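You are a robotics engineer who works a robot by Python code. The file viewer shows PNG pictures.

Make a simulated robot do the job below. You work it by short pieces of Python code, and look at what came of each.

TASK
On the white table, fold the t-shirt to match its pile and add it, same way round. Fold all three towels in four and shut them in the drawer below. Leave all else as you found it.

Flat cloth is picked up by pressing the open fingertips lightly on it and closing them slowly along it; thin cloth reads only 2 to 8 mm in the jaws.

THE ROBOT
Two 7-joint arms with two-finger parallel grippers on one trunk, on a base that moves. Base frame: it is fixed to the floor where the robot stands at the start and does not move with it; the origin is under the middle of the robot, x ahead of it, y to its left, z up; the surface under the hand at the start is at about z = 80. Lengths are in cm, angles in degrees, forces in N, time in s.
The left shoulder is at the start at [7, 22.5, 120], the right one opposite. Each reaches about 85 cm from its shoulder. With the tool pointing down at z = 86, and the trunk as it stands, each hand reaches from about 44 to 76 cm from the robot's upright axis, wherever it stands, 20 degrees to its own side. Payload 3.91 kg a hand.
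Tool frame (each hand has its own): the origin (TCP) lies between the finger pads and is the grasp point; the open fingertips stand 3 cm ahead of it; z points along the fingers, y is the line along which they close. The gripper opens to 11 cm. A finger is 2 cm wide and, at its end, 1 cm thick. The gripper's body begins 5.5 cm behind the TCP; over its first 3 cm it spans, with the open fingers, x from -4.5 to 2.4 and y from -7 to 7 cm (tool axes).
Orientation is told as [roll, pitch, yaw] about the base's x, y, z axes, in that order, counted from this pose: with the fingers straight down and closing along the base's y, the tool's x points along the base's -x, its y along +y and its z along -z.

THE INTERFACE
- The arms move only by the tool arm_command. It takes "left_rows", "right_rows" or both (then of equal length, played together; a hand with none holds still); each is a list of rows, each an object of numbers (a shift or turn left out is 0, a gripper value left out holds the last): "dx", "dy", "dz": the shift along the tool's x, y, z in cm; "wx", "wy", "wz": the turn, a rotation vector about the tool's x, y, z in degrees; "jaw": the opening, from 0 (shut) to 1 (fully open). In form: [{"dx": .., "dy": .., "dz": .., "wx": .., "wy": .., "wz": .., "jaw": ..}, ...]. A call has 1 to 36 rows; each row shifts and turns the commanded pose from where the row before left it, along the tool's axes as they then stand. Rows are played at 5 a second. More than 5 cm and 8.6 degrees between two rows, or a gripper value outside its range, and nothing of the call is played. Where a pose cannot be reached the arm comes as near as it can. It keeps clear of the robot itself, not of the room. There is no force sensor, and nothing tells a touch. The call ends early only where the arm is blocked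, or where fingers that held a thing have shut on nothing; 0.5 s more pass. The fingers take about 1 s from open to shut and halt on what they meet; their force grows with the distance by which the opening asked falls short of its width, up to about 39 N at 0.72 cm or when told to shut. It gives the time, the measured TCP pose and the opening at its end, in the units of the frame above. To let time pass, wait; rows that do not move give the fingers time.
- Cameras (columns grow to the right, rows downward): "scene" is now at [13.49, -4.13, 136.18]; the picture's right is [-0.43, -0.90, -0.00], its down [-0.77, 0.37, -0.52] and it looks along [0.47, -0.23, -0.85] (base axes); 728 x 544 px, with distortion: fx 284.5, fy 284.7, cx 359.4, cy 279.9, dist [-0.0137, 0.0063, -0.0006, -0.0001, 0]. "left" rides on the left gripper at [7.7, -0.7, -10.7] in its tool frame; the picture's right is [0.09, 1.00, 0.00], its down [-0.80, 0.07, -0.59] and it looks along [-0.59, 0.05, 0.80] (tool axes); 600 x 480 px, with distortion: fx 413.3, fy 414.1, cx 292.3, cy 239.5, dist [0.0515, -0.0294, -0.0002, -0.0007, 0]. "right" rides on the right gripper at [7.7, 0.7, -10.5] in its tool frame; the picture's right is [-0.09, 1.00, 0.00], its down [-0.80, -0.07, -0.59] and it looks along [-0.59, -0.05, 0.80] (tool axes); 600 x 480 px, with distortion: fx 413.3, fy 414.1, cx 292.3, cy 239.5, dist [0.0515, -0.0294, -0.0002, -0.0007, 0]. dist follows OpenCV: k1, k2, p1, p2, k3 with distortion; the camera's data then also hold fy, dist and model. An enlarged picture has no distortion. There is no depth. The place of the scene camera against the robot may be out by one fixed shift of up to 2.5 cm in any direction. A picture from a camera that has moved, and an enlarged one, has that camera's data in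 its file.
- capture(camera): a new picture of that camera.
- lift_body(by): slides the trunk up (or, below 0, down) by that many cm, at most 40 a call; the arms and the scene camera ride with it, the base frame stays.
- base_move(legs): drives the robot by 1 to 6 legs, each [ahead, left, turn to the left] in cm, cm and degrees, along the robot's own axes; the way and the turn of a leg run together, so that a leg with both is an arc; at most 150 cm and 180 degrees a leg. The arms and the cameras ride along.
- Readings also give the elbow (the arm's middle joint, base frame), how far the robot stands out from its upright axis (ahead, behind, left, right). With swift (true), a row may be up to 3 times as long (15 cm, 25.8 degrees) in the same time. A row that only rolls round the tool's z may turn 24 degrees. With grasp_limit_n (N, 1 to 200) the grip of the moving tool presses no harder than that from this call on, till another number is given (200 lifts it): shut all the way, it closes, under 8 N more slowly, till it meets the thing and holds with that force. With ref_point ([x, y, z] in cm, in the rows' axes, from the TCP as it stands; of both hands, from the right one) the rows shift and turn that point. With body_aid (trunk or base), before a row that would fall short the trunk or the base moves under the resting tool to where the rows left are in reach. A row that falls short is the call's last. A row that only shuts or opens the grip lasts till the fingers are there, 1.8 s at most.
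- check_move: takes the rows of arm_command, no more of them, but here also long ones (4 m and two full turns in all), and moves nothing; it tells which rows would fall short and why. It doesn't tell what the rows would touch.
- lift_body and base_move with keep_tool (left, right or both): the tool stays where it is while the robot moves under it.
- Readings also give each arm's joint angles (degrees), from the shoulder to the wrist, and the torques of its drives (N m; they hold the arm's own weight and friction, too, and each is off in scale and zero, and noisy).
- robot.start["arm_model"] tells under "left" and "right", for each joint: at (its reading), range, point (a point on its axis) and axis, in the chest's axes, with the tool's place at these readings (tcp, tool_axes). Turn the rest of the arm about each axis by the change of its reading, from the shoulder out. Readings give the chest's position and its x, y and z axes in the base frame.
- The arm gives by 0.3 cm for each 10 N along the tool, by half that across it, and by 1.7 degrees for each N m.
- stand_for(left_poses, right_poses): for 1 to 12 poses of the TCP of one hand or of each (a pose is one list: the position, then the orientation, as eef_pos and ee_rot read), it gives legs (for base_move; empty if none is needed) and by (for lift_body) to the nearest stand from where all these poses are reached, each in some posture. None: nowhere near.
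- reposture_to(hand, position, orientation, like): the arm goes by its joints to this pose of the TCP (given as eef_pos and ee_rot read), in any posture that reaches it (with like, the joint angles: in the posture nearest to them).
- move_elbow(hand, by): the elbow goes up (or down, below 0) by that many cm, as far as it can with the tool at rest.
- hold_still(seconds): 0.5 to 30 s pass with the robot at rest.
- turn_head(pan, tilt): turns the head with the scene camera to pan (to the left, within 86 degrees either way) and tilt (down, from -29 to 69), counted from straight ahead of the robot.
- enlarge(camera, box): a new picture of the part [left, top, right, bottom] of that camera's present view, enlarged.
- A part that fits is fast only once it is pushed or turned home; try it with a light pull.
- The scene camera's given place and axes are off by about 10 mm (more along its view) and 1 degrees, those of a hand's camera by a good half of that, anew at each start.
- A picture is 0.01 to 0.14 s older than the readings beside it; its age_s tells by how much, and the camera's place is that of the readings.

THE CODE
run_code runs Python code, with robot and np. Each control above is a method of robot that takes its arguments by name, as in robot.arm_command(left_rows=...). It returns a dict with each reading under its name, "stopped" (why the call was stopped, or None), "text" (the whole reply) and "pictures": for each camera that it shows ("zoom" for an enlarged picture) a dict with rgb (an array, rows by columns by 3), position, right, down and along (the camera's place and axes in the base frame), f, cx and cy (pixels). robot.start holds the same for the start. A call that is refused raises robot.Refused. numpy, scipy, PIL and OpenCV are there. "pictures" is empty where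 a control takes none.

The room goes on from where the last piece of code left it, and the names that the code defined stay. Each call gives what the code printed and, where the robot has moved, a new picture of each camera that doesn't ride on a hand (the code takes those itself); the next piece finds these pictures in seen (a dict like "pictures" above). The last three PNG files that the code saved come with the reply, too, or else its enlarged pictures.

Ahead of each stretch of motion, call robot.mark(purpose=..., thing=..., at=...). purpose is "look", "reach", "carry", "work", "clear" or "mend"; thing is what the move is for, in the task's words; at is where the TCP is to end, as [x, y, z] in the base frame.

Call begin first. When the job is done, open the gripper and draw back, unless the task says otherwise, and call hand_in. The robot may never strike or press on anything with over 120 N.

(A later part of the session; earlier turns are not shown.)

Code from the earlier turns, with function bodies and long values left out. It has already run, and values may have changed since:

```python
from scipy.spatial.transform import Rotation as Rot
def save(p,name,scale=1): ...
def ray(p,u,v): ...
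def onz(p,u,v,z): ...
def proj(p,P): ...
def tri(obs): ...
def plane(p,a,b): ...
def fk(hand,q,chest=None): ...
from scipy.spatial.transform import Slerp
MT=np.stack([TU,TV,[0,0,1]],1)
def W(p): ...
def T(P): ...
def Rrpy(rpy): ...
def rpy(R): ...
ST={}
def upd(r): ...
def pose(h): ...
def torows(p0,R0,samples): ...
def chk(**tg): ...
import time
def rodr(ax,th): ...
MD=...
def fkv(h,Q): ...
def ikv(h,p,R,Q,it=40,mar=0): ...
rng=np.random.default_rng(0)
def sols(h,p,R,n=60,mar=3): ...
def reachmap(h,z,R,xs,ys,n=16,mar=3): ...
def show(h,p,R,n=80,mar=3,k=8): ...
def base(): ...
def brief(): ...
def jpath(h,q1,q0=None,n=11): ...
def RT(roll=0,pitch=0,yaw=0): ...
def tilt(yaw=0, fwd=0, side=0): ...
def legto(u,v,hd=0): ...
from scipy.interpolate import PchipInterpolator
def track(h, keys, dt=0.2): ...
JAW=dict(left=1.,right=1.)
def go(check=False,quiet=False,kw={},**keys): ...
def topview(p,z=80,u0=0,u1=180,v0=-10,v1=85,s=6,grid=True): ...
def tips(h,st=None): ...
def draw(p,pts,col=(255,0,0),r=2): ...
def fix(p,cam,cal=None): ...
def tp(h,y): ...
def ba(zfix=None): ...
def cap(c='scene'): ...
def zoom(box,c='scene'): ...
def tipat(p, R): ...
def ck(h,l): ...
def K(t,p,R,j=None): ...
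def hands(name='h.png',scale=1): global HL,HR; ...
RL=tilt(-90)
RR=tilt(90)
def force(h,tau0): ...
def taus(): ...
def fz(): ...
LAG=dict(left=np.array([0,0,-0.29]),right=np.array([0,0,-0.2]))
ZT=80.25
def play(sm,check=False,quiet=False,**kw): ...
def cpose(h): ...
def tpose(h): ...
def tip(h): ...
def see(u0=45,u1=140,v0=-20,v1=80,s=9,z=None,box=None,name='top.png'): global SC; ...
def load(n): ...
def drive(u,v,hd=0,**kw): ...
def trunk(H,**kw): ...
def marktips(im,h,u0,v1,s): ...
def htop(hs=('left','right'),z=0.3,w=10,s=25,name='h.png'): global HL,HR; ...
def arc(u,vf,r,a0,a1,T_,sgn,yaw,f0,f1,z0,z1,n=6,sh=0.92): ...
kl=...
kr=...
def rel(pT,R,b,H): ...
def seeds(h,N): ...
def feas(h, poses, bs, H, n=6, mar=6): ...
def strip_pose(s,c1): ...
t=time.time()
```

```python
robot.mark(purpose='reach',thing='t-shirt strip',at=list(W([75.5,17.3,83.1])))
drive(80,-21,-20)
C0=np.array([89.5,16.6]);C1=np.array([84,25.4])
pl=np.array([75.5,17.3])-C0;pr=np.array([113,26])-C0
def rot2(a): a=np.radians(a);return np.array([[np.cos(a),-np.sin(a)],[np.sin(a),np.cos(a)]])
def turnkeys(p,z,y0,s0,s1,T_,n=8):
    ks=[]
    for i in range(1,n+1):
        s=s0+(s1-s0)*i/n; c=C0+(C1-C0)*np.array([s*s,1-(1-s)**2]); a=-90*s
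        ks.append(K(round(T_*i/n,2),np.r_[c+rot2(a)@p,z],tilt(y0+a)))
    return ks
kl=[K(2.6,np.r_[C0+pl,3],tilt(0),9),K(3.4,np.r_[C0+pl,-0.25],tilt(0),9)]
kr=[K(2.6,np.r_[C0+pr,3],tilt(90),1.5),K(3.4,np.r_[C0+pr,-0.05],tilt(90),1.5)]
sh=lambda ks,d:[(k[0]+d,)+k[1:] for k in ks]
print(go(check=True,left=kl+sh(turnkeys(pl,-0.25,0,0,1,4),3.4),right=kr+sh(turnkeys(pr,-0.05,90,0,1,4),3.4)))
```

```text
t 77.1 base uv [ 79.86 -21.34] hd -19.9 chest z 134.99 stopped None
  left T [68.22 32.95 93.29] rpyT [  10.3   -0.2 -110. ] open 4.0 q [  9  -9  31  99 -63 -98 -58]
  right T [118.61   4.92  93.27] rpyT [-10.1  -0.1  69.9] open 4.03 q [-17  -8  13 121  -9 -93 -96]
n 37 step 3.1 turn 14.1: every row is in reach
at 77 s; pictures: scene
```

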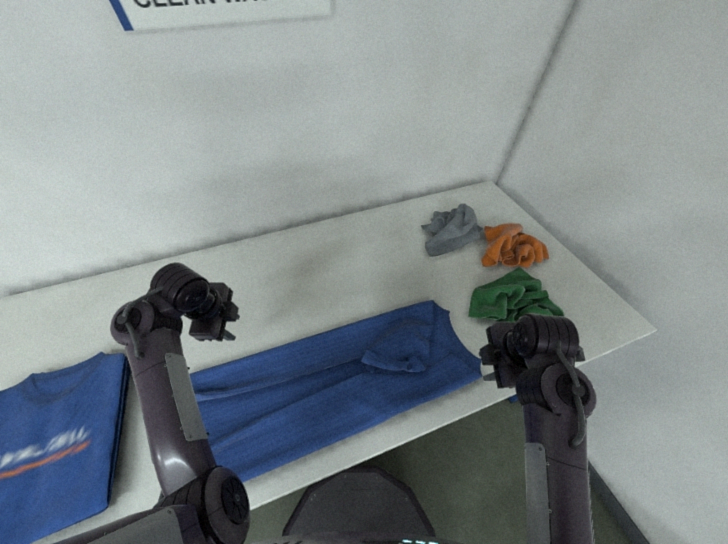

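```python
def lims(sm):
    mx=mr=0
    for h,v in sm.items():
        for r in torows(*cpose(h),v):
            mx=max(mx,np.linalg.norm([r['dx'],r['dy'],r['dz']]));mr=max(mr,np.linalg.norm([r['wx'],r['wy'],r['wz']]))
    return mx,mr
def go(check=False,quiet=False,kw={},**keys):
    # key times are shared by the hands; a stretch that is too fast gets more time
    ts=sorted(set([0]+[k[0] for v in keys.values() for k in v]));d=np.diff(ts).astype(float)
    for it in range(40):
        nt=np.r_[0,np.cumsum(d)];mp=dict(zip(ts,nt))
        sm={h:track(h,[(mp[k[0]],)+tuple(k[1:]) for k in v]) for h,v in keys.items()}
        bad=set()
        for h,v in sm.items():
            for i,r in enumerate(torows(*cpose(h),v)):
                if np.linalg.norm([r['dx'],r['dy'],r['dz']])>4.9 or np.linalg.norm([r['wx'],r['wy'],r['wz']])>8.4:
                    bad.add(min(len(d)-1,np.searchsorted(nt,(i+.5)*.2)-1))
        if not bad or kw.get('swift'): break
        for j in bad: d[j]+=0.2
    return play(sm,check=check,quiet=quiet,**kw)
def track(h,keys,dt=0.2):
    p0,R0=tpose(h); ts=[0];ps=[p0];Rs=[R0];js=[JAW[h]]
    for t,p,R,j in keys:
        ts.append(t);ps.append(ps[-1] if p is None else np.array(p,float));Rs.append(Rs[-1] if R is None else R);js.append(js[-1] if j is None else j)
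    tt=np.minimum(np.arange(1,int(np.ceil(ts[-1]/dt-1e-6))+1)*dt,ts[-1])
    te=[-0.3]+ts+[ts[-1]+0.3]; pad=lambda a:np.array([a[0]]+list(a)+[a[-1]])
    P=PchipInterpolator(te,pad(ps))(tt)
    ang=np.r_[0,np.cumsum([Rot.from_matrix(a.T@b).magnitude()+1e-6 for a,b in zip(Rs[:-1],Rs[1:])])]
    s=0.5*PchipInterpolator(te,pad(ang))(tt)+0.5*np.interp(tt,ts,ang)
    RR=Slerp(ang,Rot.from_matrix(np.array(Rs)))(np.clip(s,0,ang[-1])).as_matrix()
    J=np.interp(tt,ts,js)
    return [(W(P[i]),RR[i],J[i]) for i in range(len(tt))]
t0=taus()
go(left=kl,right=kr)
robot.mark(purpose='work',thing='t-shirt: turn the strip',at=list(W([84,39,83.1])))
go(left=turnkeys(pl,-0.25,0,0,0.22,1.6,2),right=turnkeys(pr,-0.05,90,0,0.22,1.6,2))
print(tip('left'),tip('right'),LAG)
see(v0=-10,v1=65,z=ZT+1);hands()
```

```text
off left [-2.1   4.58  6.62]
  off right [ 1.14 -4.23  5.86]
t 82.1 base uv [ 79.83 -21.32] hd -19.9 chest z 134.99 stopped None
  left T [73.4  21.88 89.62] rpyT [  3.   -2.4 -34.7] open 7.5 q [-10  12 -18 111  40 -97 -33]
  right T [114.14  21.77  89.06] rpyT [-2.5  0.3 84.9] open 2.23 q [ 13  -2  -4  84 -10 -94 -90]
t 84.1 base uv [ 79.84 -21.32] hd -19.9 chest z 135.0 stopped None
  left T [76.43 25.35 83.41] rpyT [  0.1   0.1 -19.5] open 8.97 q [ -1   0 -12  91  40 -89 -27]
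  right T [114.55  21.05  83.45] rpyT [-0.1 -0.1 70.2] open 1.5 q [ 14  -1  -5  73  -4 -87 -81]
[76.42 25.35  0.16] [114.55  21.06   0.2 ] {'left': array([ 0.  ,  0.  , -0.41]), 'right': array([ 0.  ,  0.  , -0.25])}
at 84 s; pictures: scene, top.png, h.png
```

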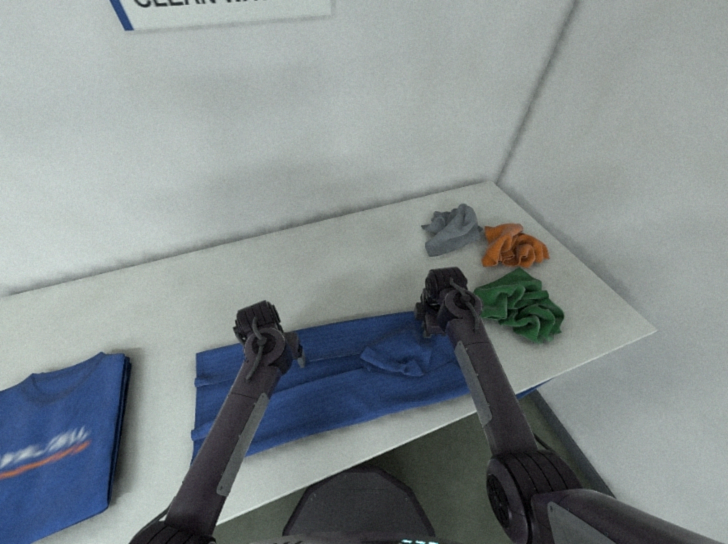

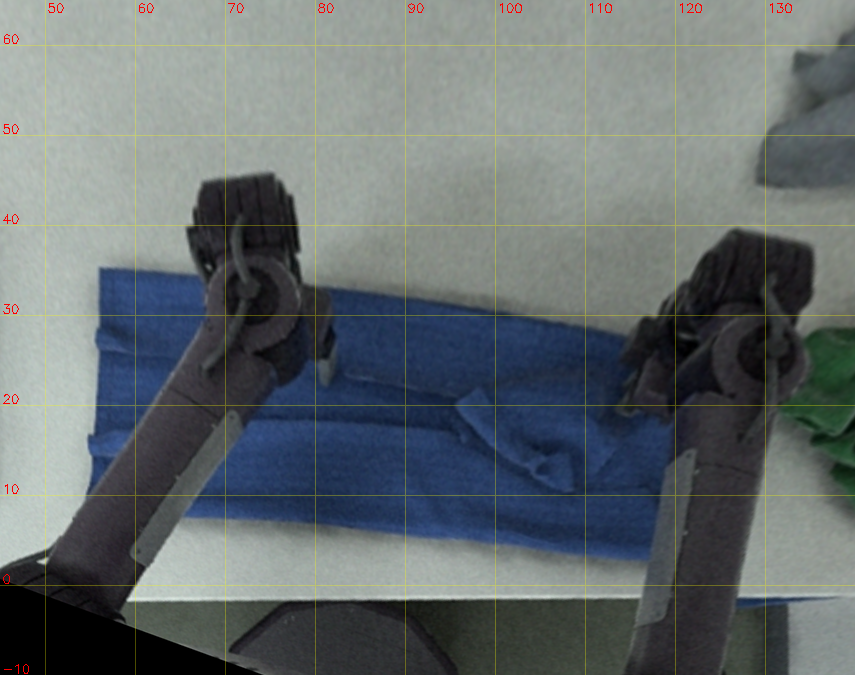

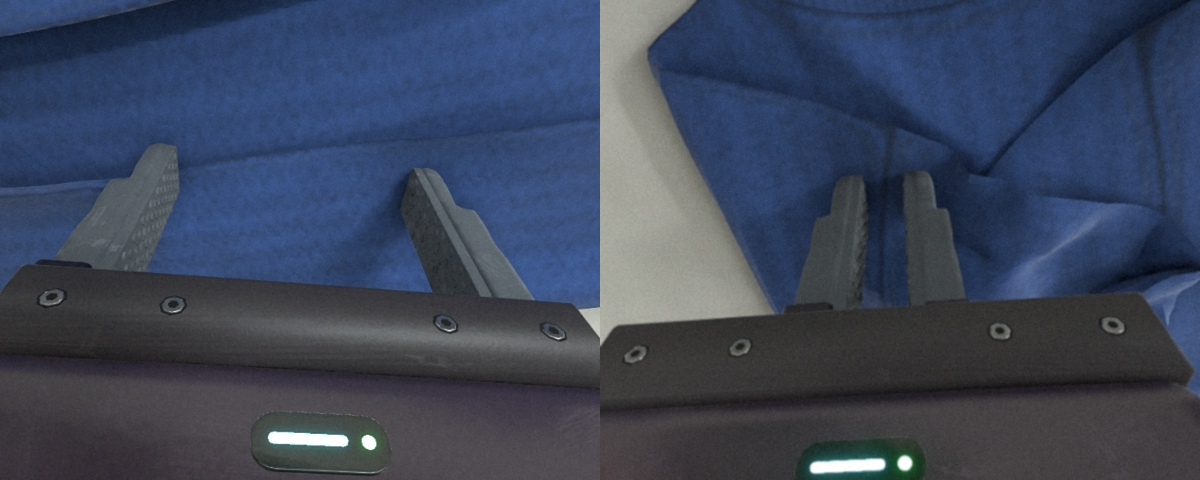

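```python
def play(sm,check=False,quiet=False,**kw):
    n=max(len(v) for v in sm.values())
    sm={h:list(v)+[v[-1]]*(n-len(v)) for h,v in sm.items()}
    rows={h:torows(*cpose(h),v) for h,v in sm.items()}
    def test():
        k=int(np.ceil(n/36)); idx=sorted(set(list(range(k-1,n,k))+[n-1]))[-36:]
        return robot.check_move(**{h+'_rows':torows(*cpose(h),[v[i] for i in idx]) for h,v in sm.items()})['text']
    if check: return 'n %d: '%n+test()
    if not kw.pop('force',False):
        tx=test()
        if 'every row is in reach' not in tx or 'short' in tx: raise RuntimeError('not played, n %d: '%n+tx)
    nc=int(np.ceil(n/36)); cut=np.linspace(0,n,nc+1).astype(int)
    for a,b in zip(cut[:-1],cut[1:]):
        r=upd(robot.arm_command(**{h+'_rows':v[a:b] for h,v in rows.items()},**kw))
        e={h:sm[h][b-1][0]-pose(h)[0] for h in sm}
        bad=r['stopped'] or max(np.linalg.norm(v) for v in e.values())>1.3
        for h in sm:
            if sm[h][b-1][2] is not None: JAW[h]=float(sm[h][b-1][2])
            LAG[h]=np.array([0,0,e[h][2]]) if (not bad and e[h][2]<-0.12 and pose(h)[0][2]<ZT+10) else np.zeros(3)
            if bad and JAW[h]>0: JAW[h]=ST[h+'_opening']/11 if ST[h+'_opening']>1.2 else 0.
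        if bad:
            print(r['text'][:600]); print([l for l in r['text'].split('\n') if 'short' in l or 'block' in l]); brief(); raise RuntimeError('ended short: %s %s'%(r['stopped'],{h:-MT.T@v for h,v in e.items()}))
    if not quiet: brief()
    return r
C0=np.array([90.2,18.2]);pl=tip('left')[:2]-C0;pr=tip('right')[:2]-C0;A1=-84
def turnkeys(p,z,y0,s0,s1,T_,n=8):
    ks=[]
    for i in range(1,n+1):
        s=s0+(s1-s0)*i/n; c=C0+(C1-C0)*np.array([s*s,1-(1-s)**2]); a=A1*s
        ks.append(K(round(T_*i/n,2),np.r_[c+rot2(a)@p,z],tilt(y0+a)))
    return ks
print(go(check=True,left=turnkeys(pl,-0.1,-19.5,0,1,4),right=turnkeys(pr,-0.05,70.2,0,1,4)))
go(left=turnkeys(pl,-0.1,-19.5,0,0.45,2.4,4),right=turnkeys(pr,-0.05,70.2,0,0.45,2.4,4))
print(tip('left'),tip('right'),LAG)
see(v0=-10,v1=65,z=ZT+1);hands()
```

```text
n 20: every row is in reach
t 86.8 base uv [ 79.84 -21.32] hd -19.9 chest z 135.0 stopped None
  left T [82.53 37.35 83.43] rpyT [  0.1   0.1 -57.2] open 8.97 q [ 23  -4  -6  60  15 -84 -45]
  right T [110.02  10.54  83.44] rpyT [-0.4  0.1 32.4] open 1.5 q [ -8   2 -12  97  15 -89 -55]
[82.52 37.35  0.18] [110.04  10.55   0.19] {'left': array([ 0.  ,  0.  , -0.28]), 'right': array([ 0.  ,  0.  , -0.24])}
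at 87 s; pictures: scene, top.png, h.png
```

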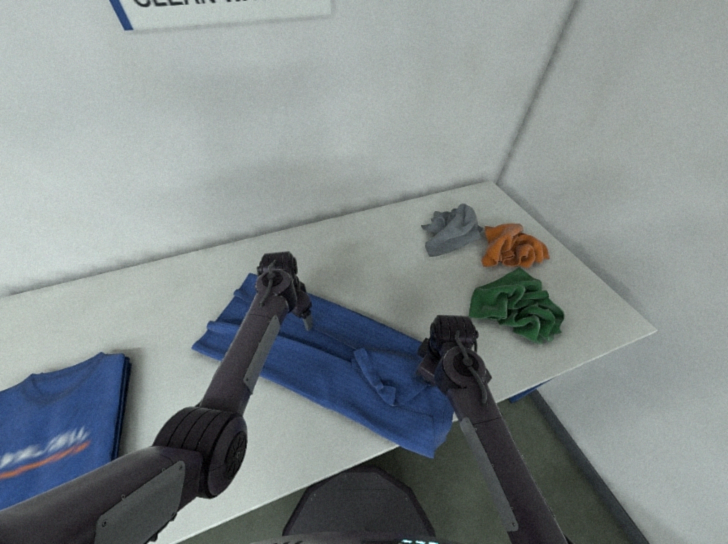

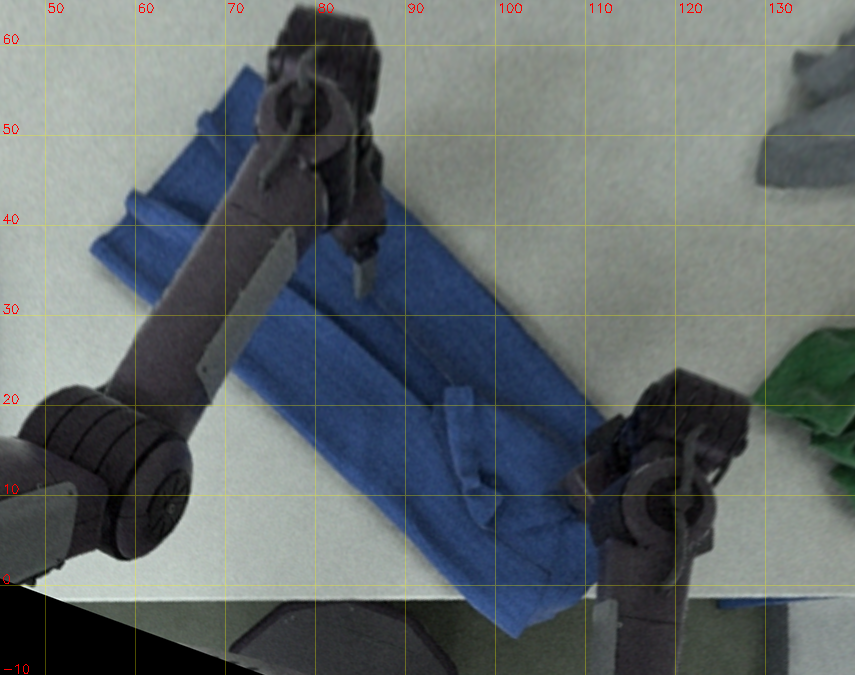

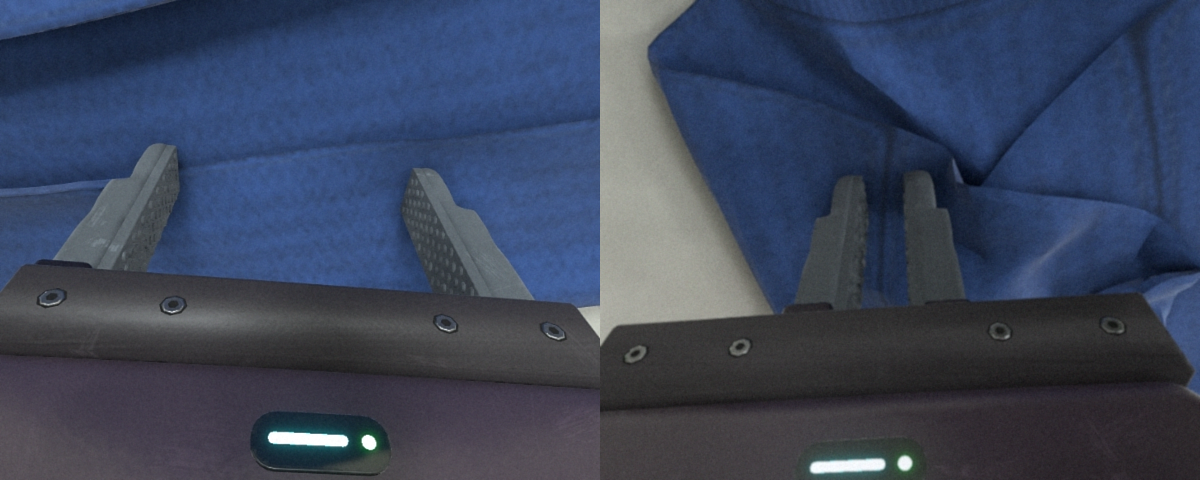

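```python
go(left=turnkeys(pl,-0.1,-19.5,0.45,1,2.8,5),right=turnkeys(pr,-0.05,70.2,0.45,1,2.8,5))
print(tip('left'),tip('right'),LAG)
see(u0=55,u1=125,v0=-15,v1=70,z=ZT+1);hands()
```

```text
t 90.2 base uv [ 79.84 -21.32] hd -19.9 chest z 134.99 stopped None
  left T [89.7  39.97 83.43] rpyT [   0.2   -0.1 -103.5] open 8.97 q [ 38  -6 -10  38  -7 -76 -65]
  right T [89.43  1.43 83.48] rpyT [  0.2   0.  -13.8] open 1.5 q [ -9  11 -60 103  57 -87  -2]
[89.71 39.98  0.18] [89.42  1.43  0.23] {'left': array([ 0.  ,  0.  , -0.28]), 'right': array([ 0.  ,  0.  , -0.28])}
at 91 s; pictures: scene, top.png, h.png
```

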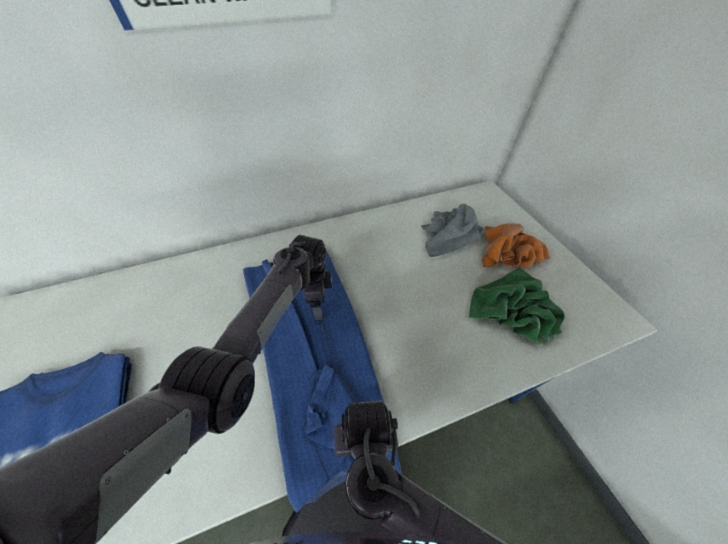

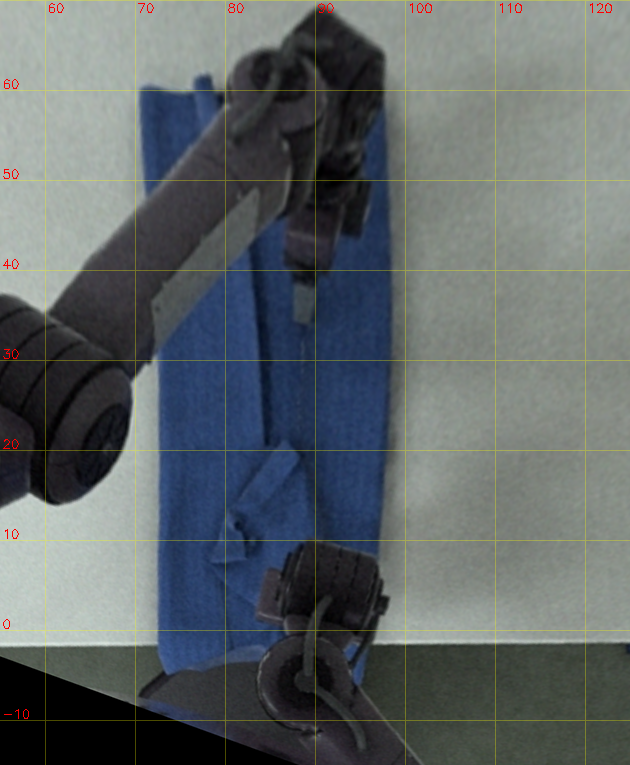

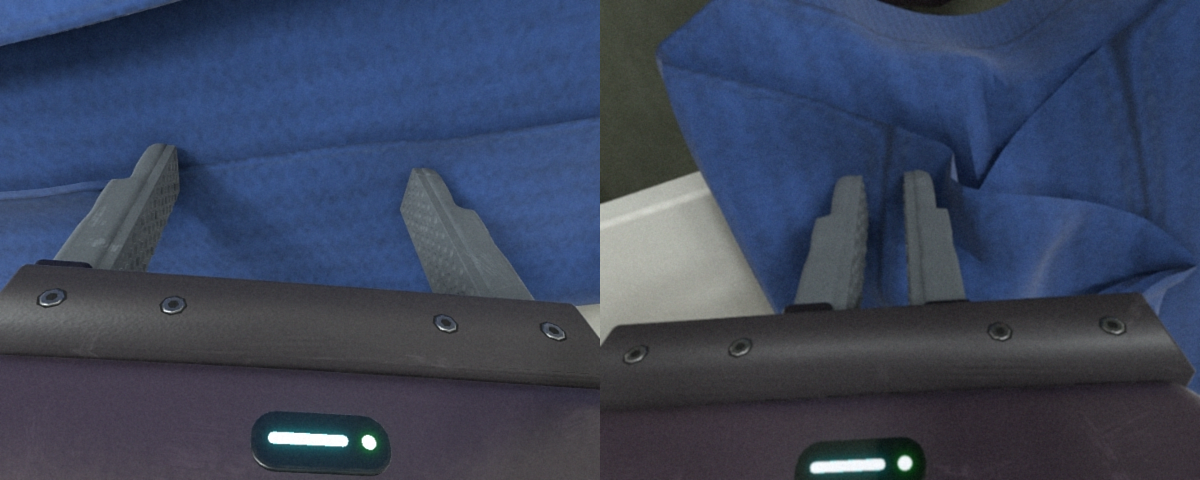

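```python
def rb(x,y,z,b=None):
    # point given in the robot's own axes -> table axes (z above the table)
    if b is None: bb=base();b=np.r_[T([bb[0],bb[1],0])[:2],bb[2]+33.4]
    a=np.radians(b[2]);f=np.array([-np.sin(a),np.cos(a)]);l=np.array([-np.cos(a),-np.sin(a)])
    return np.r_[np.array(b[:2])+x*f+y*l,z]
robot.mark(purpose='reach',thing='t-shirt hem',at=list(W([74,57.3,83.3])))
a=tip('left');b=tip('right')
go(left=[K(0.6,a+[0,0,4],tilt(-103.5)),K(3.0,rb(58,22,12),tilt(-110),4)],
   right=[K(0.6,b+[0,0,4],tilt(-13.8)),K(1.6,rb(45,-17,8),tilt(20)),K(3.0,rb(58,-22,12),tilt(70),4)])
drive(84.3,-7,0)
trunk(129)
see(u0=55,u1=115,v0=10,v1=70,z=ZT+0.6,s=14,box=[230,230,490,500])
```

```text
Traceback (most recent call last):
  File "code38", line 9, in <module>
    go(left=[K(0.6,a+[0,0,4],tilt(-103.5)),K(3.0,rb(58,22,12),tilt(-110),4)],
    ~~^^^^^^^^^^^^^^^^^^^^^^^^^^^^^^^^^^^^^^^^^^^^^^^^^^^^^^^^^^^^^^^^^^^^^^^
  File "code35", line 21, in go
    return play(sm,check=check,quiet=quiet,**kw)
  File "code36", line 12, in play
    if 'every row is in reach' not in tx or 'short' in tx: raise RuntimeError('not played, n %d: '%n+tx)
                                                           ^^^^^^^^^^^^^^^^^^^^^^^^^^^^^^^^^^^^^^^^^^^^^
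RuntimeError: not played, n 18: right hand would fall short: row 8, 9, 10, 11, 12, 13, 14, 15, 16, 17, 18 (row 8: the arm would meet the robot's body; short by 4.4 cm and 5.0 degrees; another posture of the arm reaches the last pose; with body_aid the robot looks for a place from which the rows are in reach)
at 91 s; pictures: scene
```

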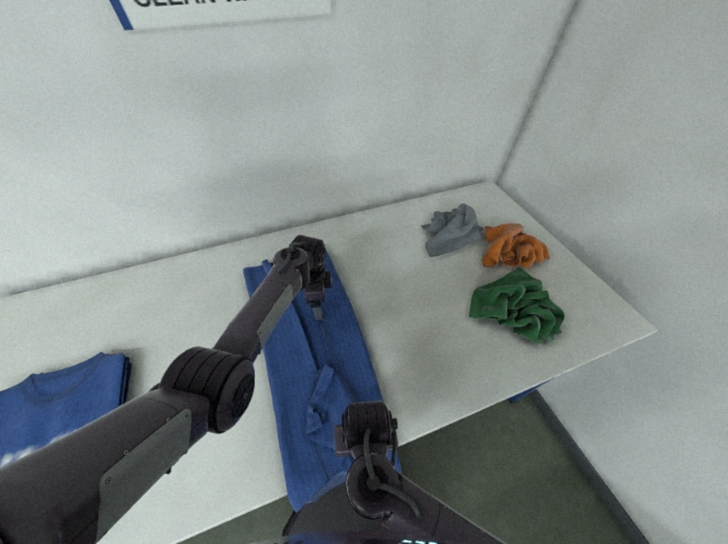

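```python
def tl(yaw,fwd,hd):  # lean along a heading (table axes)
    Rz=Rot.from_euler('z',hd,degrees=True).as_matrix(); return Rz@tilt(yaw-hd,fwd)
for mid,f,end in(((45,-8,7),15,(62,-20,12)),((45,-4,5),0,(58,-16,11)),((48,-10,7),25,(64,-20,12))):
    kr=[K(0.6,b+[0,0,3],tilt(-13.8)),K(1.6,rb(*mid),tl(20,f,-20)),K(3.0,rb(*end),tl(70,f,-20),4)]
    print(mid,f,go(check=True,right=kr))
```

```text
(45, -8, 7) 15 n 16: every row is in reach
(45, -4, 5) 0 n 16: right hand would fall short: row 9, 10, 11, 12, 13, 14, 15, 16 (row 9: the arm would meet the robot's body; short by 1.9 cm and 4.0 degrees; another posture of the arm reaches the last pose; with body_aid the robot looks for a place from which the rows are in reach)
(48, -10, 7) 25 n 17: every row is in reach
at 91 s; pictures: scene
```

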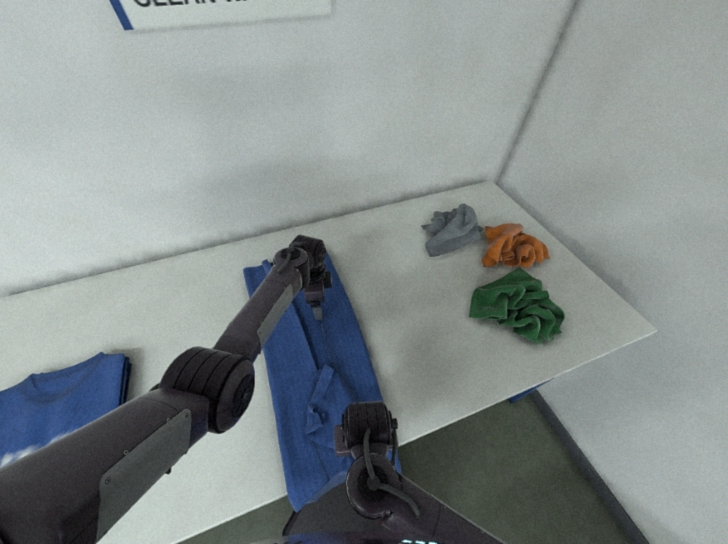

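```python
go(left=[K(0.6,a+[0,0,4],tilt(-103.5)),K(3.0,rb(62,20,12),tl(-110,15,-20),4)],
   right=[K(0.6,b+[0,0,3],tilt(-13.8)),K(1.6,rb(45,-8,7),tl(20,15,-20)),K(3.0,rb(62,-20,12),tl(70,15,-20),4)])
drive(84.3,-7,0)
trunk(129)
see(u0=55,u1=115,v0=10,v1=70,z=ZT+0.6,s=14,box=[230,230,490,500])
```

```text
t 94.3 base uv [ 79.83 -21.32] hd -19.9 chest z 134.99 stopped None
  left T [81.72 43.06 95.12] rpyT [  14.8   -0.3 -110.3] open 4.0 q [ 23   1   0  79 -19 -87 -72]
  right T [119.39  29.44  95.1 ] rpyT [-14.5   0.1  70.1] open 4.03 q [ 23   0  -2  79 -12 -87 -76]
t 96.5 base uv [84.09 -7.15] hd -0.1 chest z 134.99 stopped None
  left T [64.39 54.25 95.12] rpyT [ 14.8  -0.2 -90.6] open 4.0 q [ 23   1   0  79 -19 -87 -72]
  right T [104.43  54.1   95.09] rpyT [-14.6   0.1  89.6] open 4.03 q [ 23   0  -2  79 -12 -87 -76]
t 97.8 base uv [84.09 -7.15] hd -0.1 chest z 129.02 stopped None
  left T [64.38 54.24 89.19] rpyT [ 14.8  -0.3 -90.6] open 4.0 q [ 23   1   0  79 -18 -87 -72]
  right T [104.45  54.1   89.18] rpyT [-14.6   0.1  89.6] open 4.03 q [ 23   0  -2  79 -11 -87 -77]
at 98 s; pictures: scene, top.png
```

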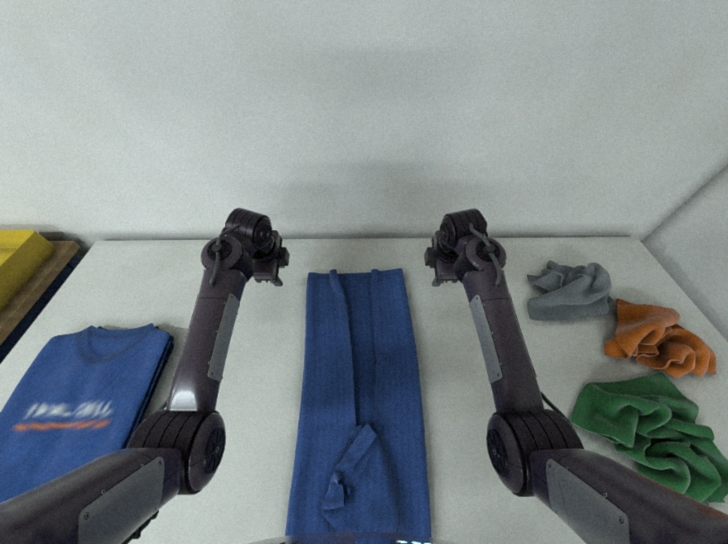

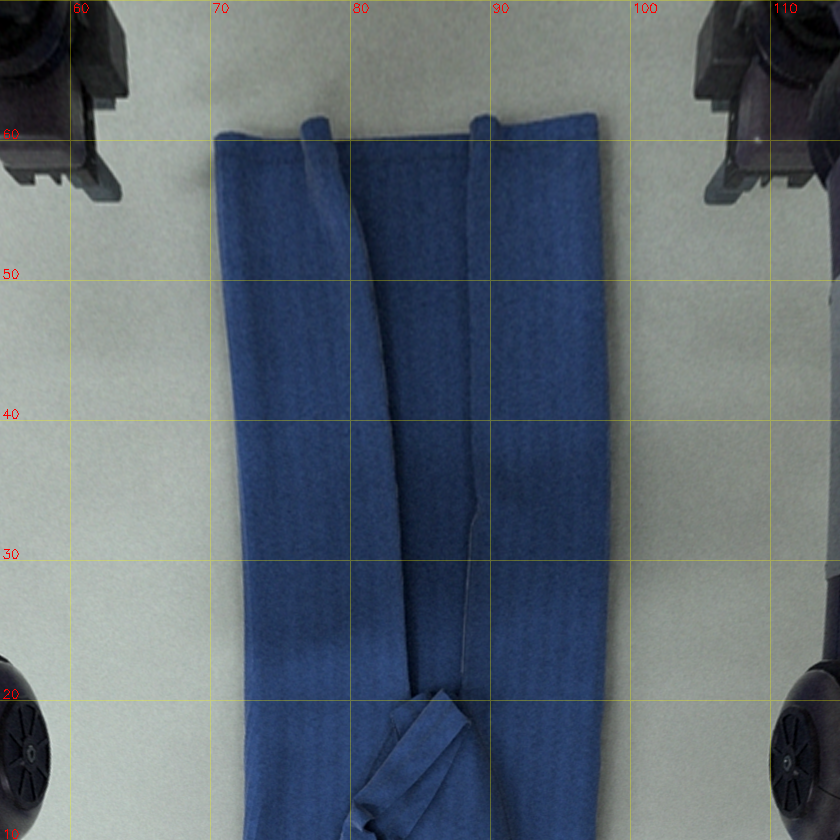

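```python
kl=[K(1.4,[73.3,57.0,2.0],RL,4.2)];kr=[K(1.4,[94.5,57.7,2.0],RR,4.2)]
print(go(check=True,left=kl+[K(2,[73.3,57.0,-0.2],RL)],right=kr+[K(2,[94.5,57.7,-0.2],RR)]))
go(left=kl,right=kr); htop(z=0.6)
```

```text
n 10: every row is in reach
t 100.3 base uv [84.09 -7.15] hd -0.1 chest z 129.02 stopped None
  left T [73.31 57.06 85.17] rpyT [  0.1   0.  -90. ] open 4.3 q [ 43  -6  -8  44 -12 -86 -68]
  right T [94.39 57.66 85.14] rpyT [-0.2  0.3 90. ] open 4.03 q [ 46  -8  -9  38  -6 -84 -72]
at 100 s; pictures: scene, h.png
```

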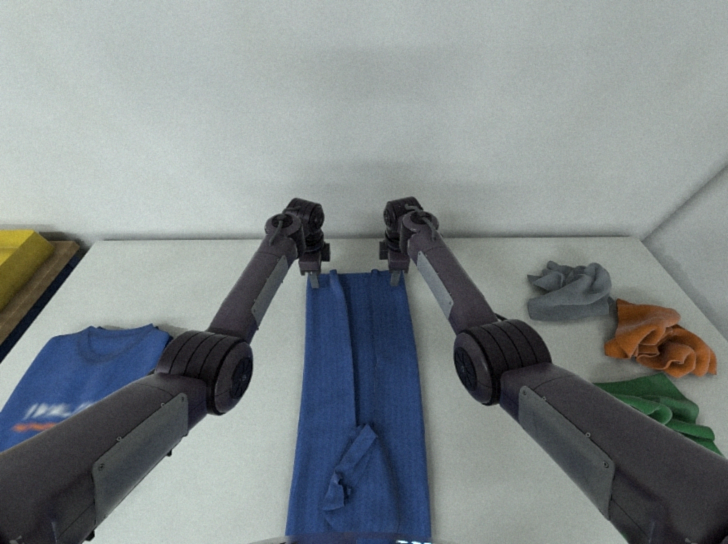

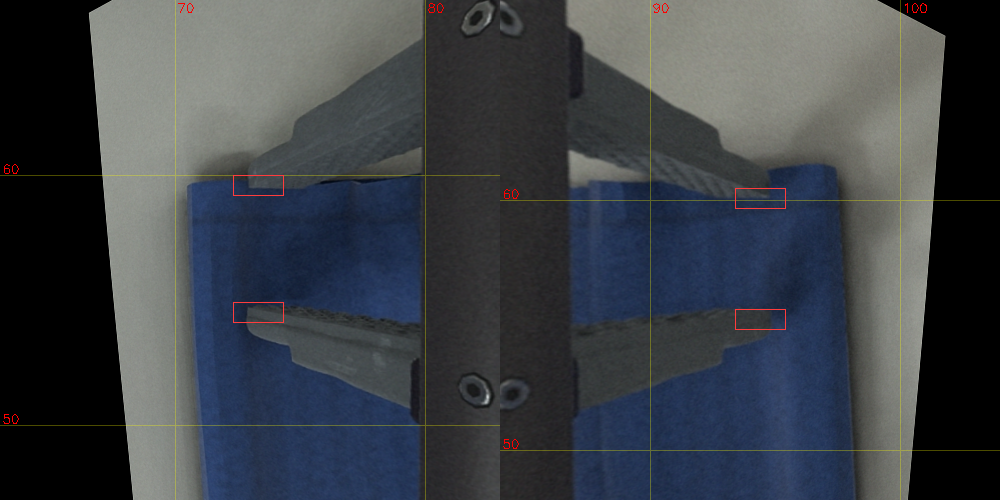

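```python
def pinchkeys(p,R,o,z,shift=(0,0),t0=0.8,tc=1.4):
    p=np.array(p[:2],float);q=p+shift
    return [K(t0,np.r_[p,z],R),K(t0+0.2,np.r_[p,z],R,o),K(t0+0.2+tc,np.r_[q,z],R,0),K(t0+0.6+tc,np.r_[q,z],R,0)]
t0=taus()
go(left=pinchkeys([73.1,56.5],RL,4.2,-0.15,(0,-1.75)),right=pinchkeys([94.6,57.5],RR,4.0,-0.15,(0,-1.65)))
fz();hands()
```

```text
t 109.2 base uv [84.09 -7.15] hd -0.1 chest z 129.02 stopped None
  left T [73.11 54.84 83.48] rpyT [  0.3   0.1 -90. ] open 0.57 q [ 37  -5  -8  50 -13 -87 -67]
  right T [94.6  56.02 83.6 ] rpyT [-0.3 -0.5 89.9] open 0.82 q [ 41  -8  -9  43  -7 -84 -71]
[(0.23, array([0.9, 1.2, 6.1]), 0.57), (0.35, array([-0.2,  1.4,  8.1]), 0.82)]
at 109 s; pictures: scene, h.png
```

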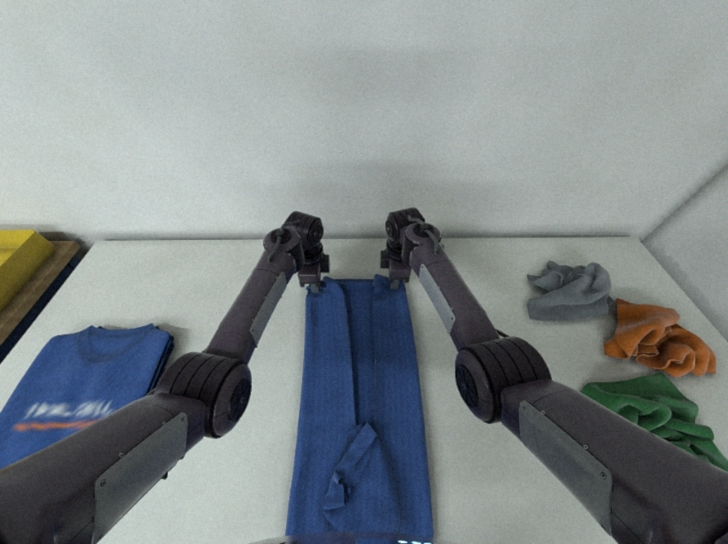

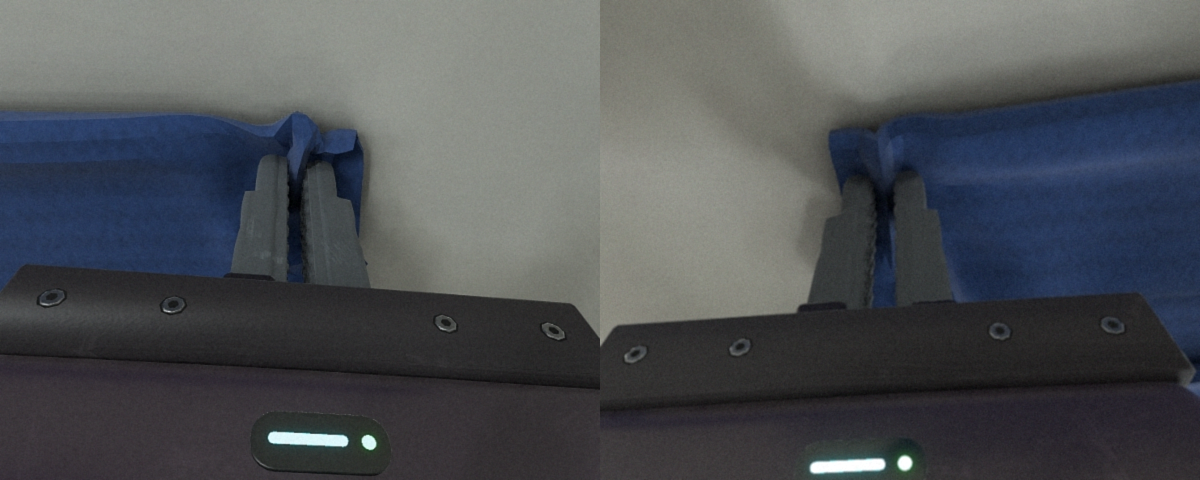

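```python
robot.mark(purpose='work',thing='t-shirt: fold in half',at=list(W([73.7,-6,83])))
def two(pts,uL,uR,dv=0):
    return dict(left=[K(t,[uL,v,z],tilt(-90,f)) for t,v,z,f in pts],right=[K(t,[uR,v+dv,z],tilt(90,f)) for t,v,z,f in pts])
ks=two([(0.8,52.8,4,6),(1.8,47.5,12,22),(2.8,41.5,19.5,40)],73.3,94.9,0.8)
go(**ks)
drive(84.3,-31,0)
see(u0=55,u1=115,v0=-15,v1=50,z=ZT+0.6,s=12);hands()
```

```text
t 112.5 base uv [84.09 -7.15] hd -0.1 chest z 129.02 stopped None
  left T [ 73.34  39.55 102.16] rpyT [ 39.6   0.  -89.8] open 0.5 q [  4  23 -28 130 -14 -89 -40]
  right T [ 94.91  40.28 102.23] rpyT [-39.4   0.   90.2] open 0.7 q [  7  23 -32 128  -6 -89 -46]
t 114.9 base uv [ 84.39 -31.43] hd -0.1 chest z 129.02 stopped None
  left T [ 73.3   15.42 102.18] rpyT [ 39.5   0.  -89.7] open 0.5 q [  4  23 -28 130 -14 -89 -40]
  right T [ 94.88  16.22 102.23] rpyT [-39.4   0.   90.4] open 0.7 q [  7  23 -31 128  -6 -89 -46]
at 115 s; pictures: scene, top.png, h.png
```

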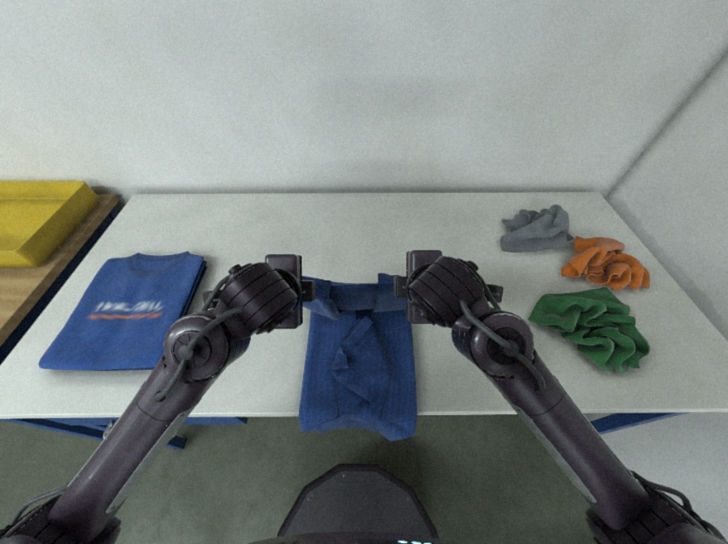

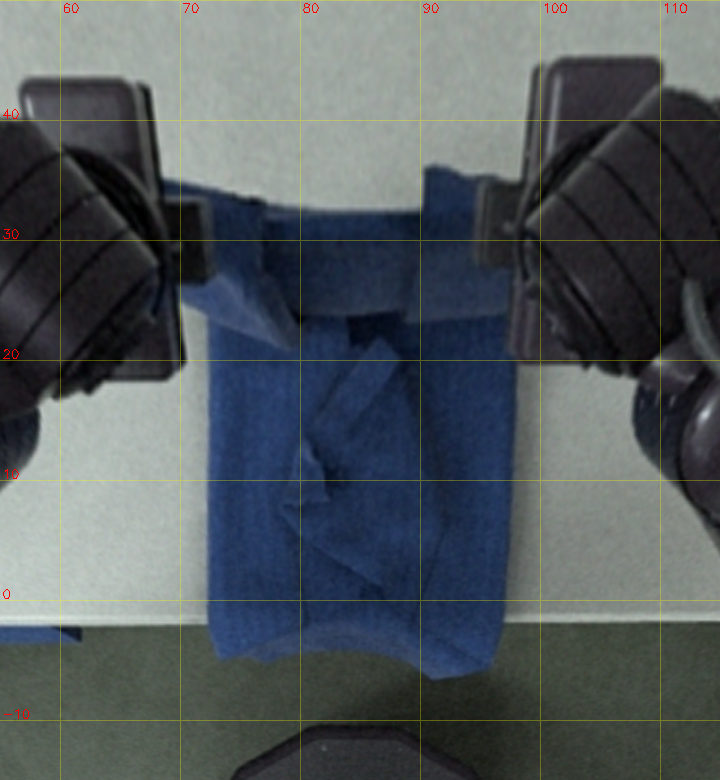

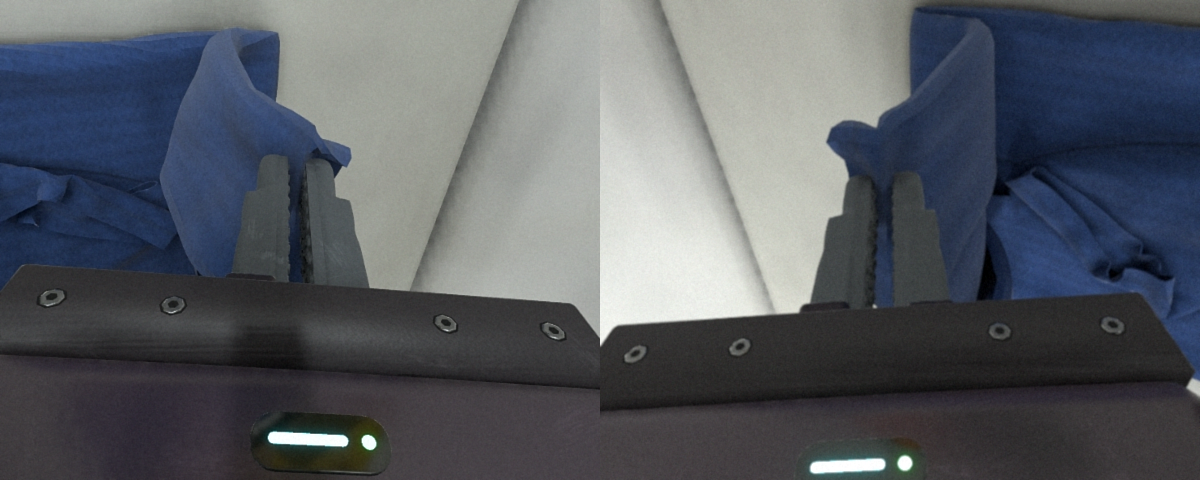

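```python
drive(84.3,-58,0,keep_tool='both')
ks=two([(0.8,12,15.5,52),(1.6,4.5,9,66),(2.4,-1.5,4,80),(2.8,-3.0,2.6,84)],73.7,95.2,0.0)
go(**ks)
see(u0=55,u1=115,v0=-15,v1=40,z=ZT+1.5,s=12,box=[270,200,450,335]);hands();save(SC,'a.png')
```

```text
t 121.1 base uv [ 84.55 -57.74] hd 0.2 chest z 129.02 stopped None
  left T [ 73.36  15.55 102.19] rpyT [ 39.5  -0.  -89.5] open 0.5 q [ 42   5 -22  71 -16 -71 -52]
  right T [ 94.91  16.34 102.19] rpyT [-39.4   0.   90.5] open 0.7 q [ 43   2 -21  68 -12 -70 -58]
t 125.1 base uv [ 84.55 -57.74] hd 0.2 chest z 129.07 stopped None
  left T [73.65 -5.93 83.13] rpyT [ 84.    0.2 -90. ] open 0.35 q [ 14  22 -76  74  64 -12 -52]
  right T [95.22 -5.85 83.11] rpyT [-83.9   0.   90. ] open 0.62 q [  9  21 -68  75  60  -7 -56]
at 125 s; pictures: scene, top.png, h.png, a.png
```

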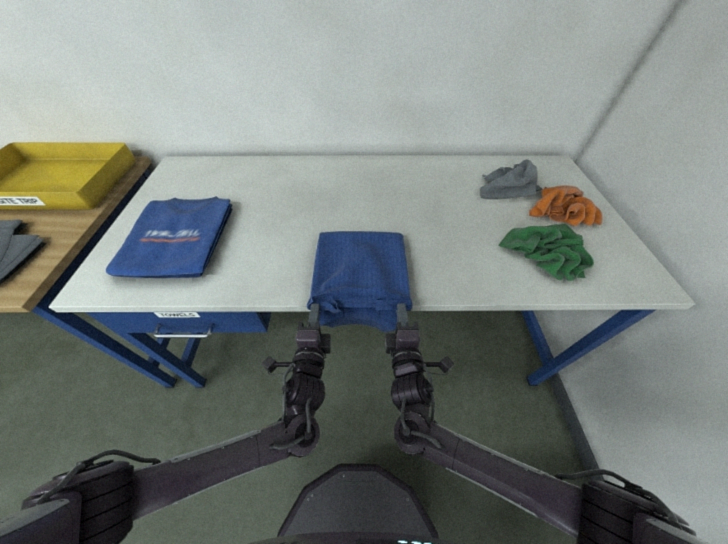

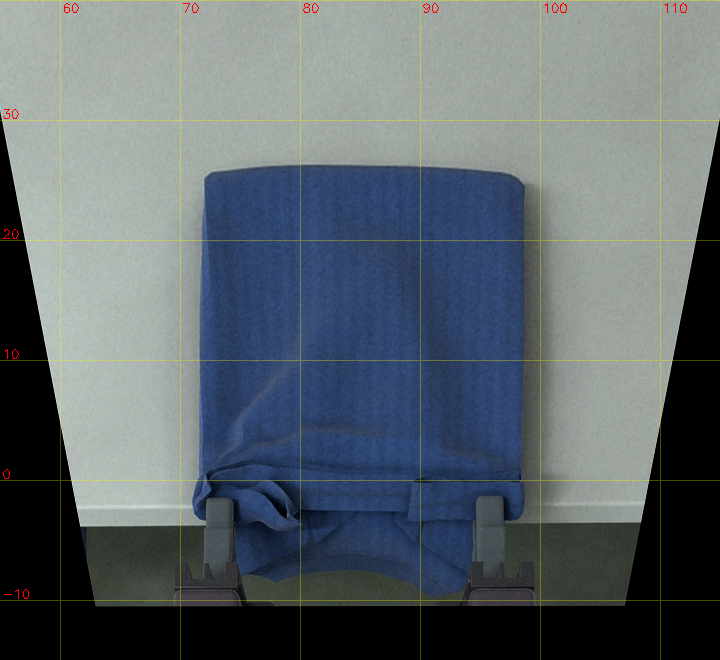

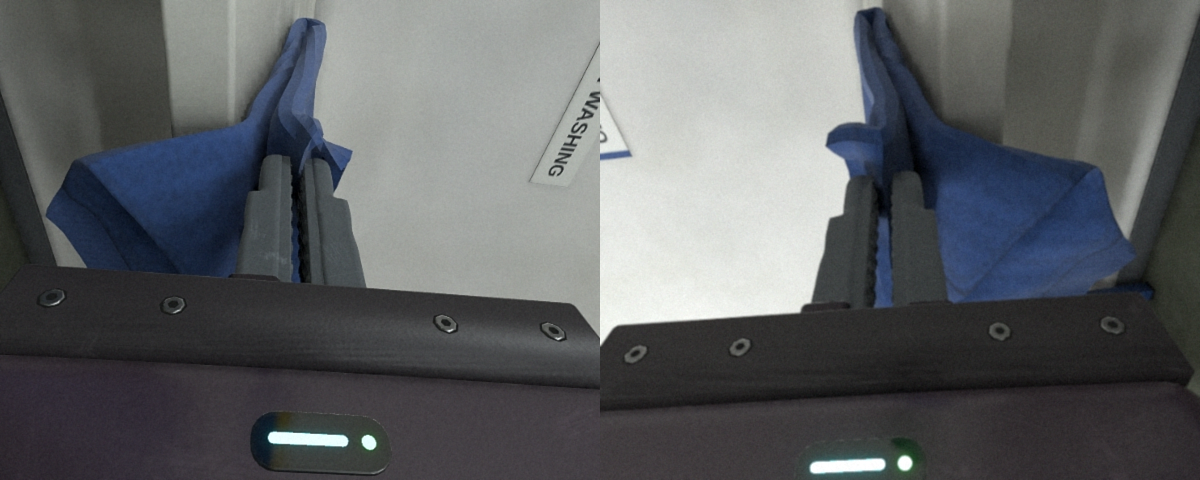

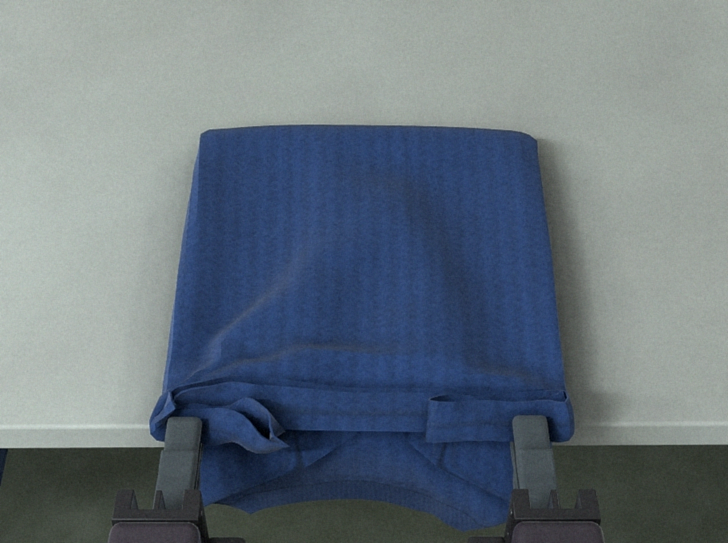

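```python
def ttri(*obs):
    P,e=tri(obs); return (T(P)-[0,0,ZT]).round(1),e
print('L collar',ttri((HL,48,212),(SC,250,512)))
print('R collar',ttri((HR,535,258),(SC,470,528)))
def onu(p,x,y,u):
    r=MT.T@ray(p,x,y);o=T(p['position']);return (o+r*(u-o[0])/r[0]-[0,0,ZT]).round(1)
def onv(p,x,y,v):
    r=MT.T@ray(p,x,y);o=T(p['position']);return (o+r*(v-o[1])/r[1]-[0,0,ZT]).round(1)
print('L shoulder',onu(HL,72,163,73.2),'edge',onu(HL,243,122,72.5),'nose',onu(HL,312,18,72),onu(HL,326,28,72),onu(HL,295,20,72))
print('R shoulder',onu(HR,502,168,96),'edge',onu(HR,345,122,96.8),'nose',onu(HR,272,8,98.3),onu(HR,254,15,98.3),onu(HR,287,12,98.3))
print('table edge',T(onz(HL,228,60,ZT-.1)),T(onz(HR,357,60,ZT-.1)),onv(HL,168,60,-1.3),onv(HR,425,60,-1.3))
```

```text
L collar (array([76.8, -3.1, -8.1]), [array([-3.4,  3.6]), array([-1.5, -2.5])])
R collar (array([92.4, -5.1, -7.1]), [array([-1.3, -1.2]), array([-0.5,  0.9])])
L shoulder [73.2 -4.6 -5.2] edge [72.5 -0.5  0.1] nose [72.  24.5  1.3] [72.  20.4  2.8] [72.  22.4  0. ]
R shoulder [96.  -4.  -5.6] edge [96.8  0.3 -0.5] nose [98.3 24.2  1.1] [98.3 21.5  2.7] [98.3 21.2  0. ]
table edge [69.63 -2.48 80.15] [100.35  -3.78  80.15] [70.2 -1.3 -2.6] [99.4 -1.3 -3.3]
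at 125 s; pictures: none, as the robot has not moved
```

```python
HLf=tilt(-90,90);HRf=tilt(90,90)
def sym(pts,uL,uR):  # (t, v, z, lean, opening)
    return dict(left=[K(t,[uL,v,z],tilt(-90,f),o) for t,v,z,f,o in pts],right=[K(t,[uR,v,z],tilt(90,f),o) for t,v,z,f,o in pts])
go(**sym([(0.8,-4.5,1.7,88,0)],73.7,95.2))
robot.mark(purpose='reach',thing='folded t-shirt, collar end',at=list(W([75,-5,80.5])))
go(**sym([(0.8,-4.5,1.5,90,3),(1.6,-9.5,1.2,90,4.5),(2.6,-10,-3.0,92,11)],74.6,94.6))
see(u0=55,u1=115,v0=-15,v1=40,z=ZT+1.5,s=12,box=[270,200,450,335]);hands();save(SC,'a.png')
```

```text
t 126.6 base uv [ 84.55 -57.74] hd 0.2 chest z 129.07 stopped None
  left T [73.72 -7.48 82.06] rpyT [ 87.8  -0.3 -90.1] open 0.35 q [ 12  20 -76  68  68  -6 -49]
  right T [95.22 -7.49 82.12] rpyT [-88.1   0.   90. ] open 0.45 q [  8  18 -68  70  64   0 -53]
t 129.7 base uv [ 84.55 -57.74] hd 0.2 chest z 129.01 stopped None
  left T [ 74.59 -13.02  77.18] rpyT [ 92.    0.2 -89.9] open 11.0 q [  2   8 -67  51  72  14 -46]
  right T [ 94.66 -13.04  77.09] rpyT [-92.2   0.1  90.2] open 10.97 q [  3   9 -67  51  71  14 -45]
at 130 s; pictures: scene, top.png, h.png, a.png
```

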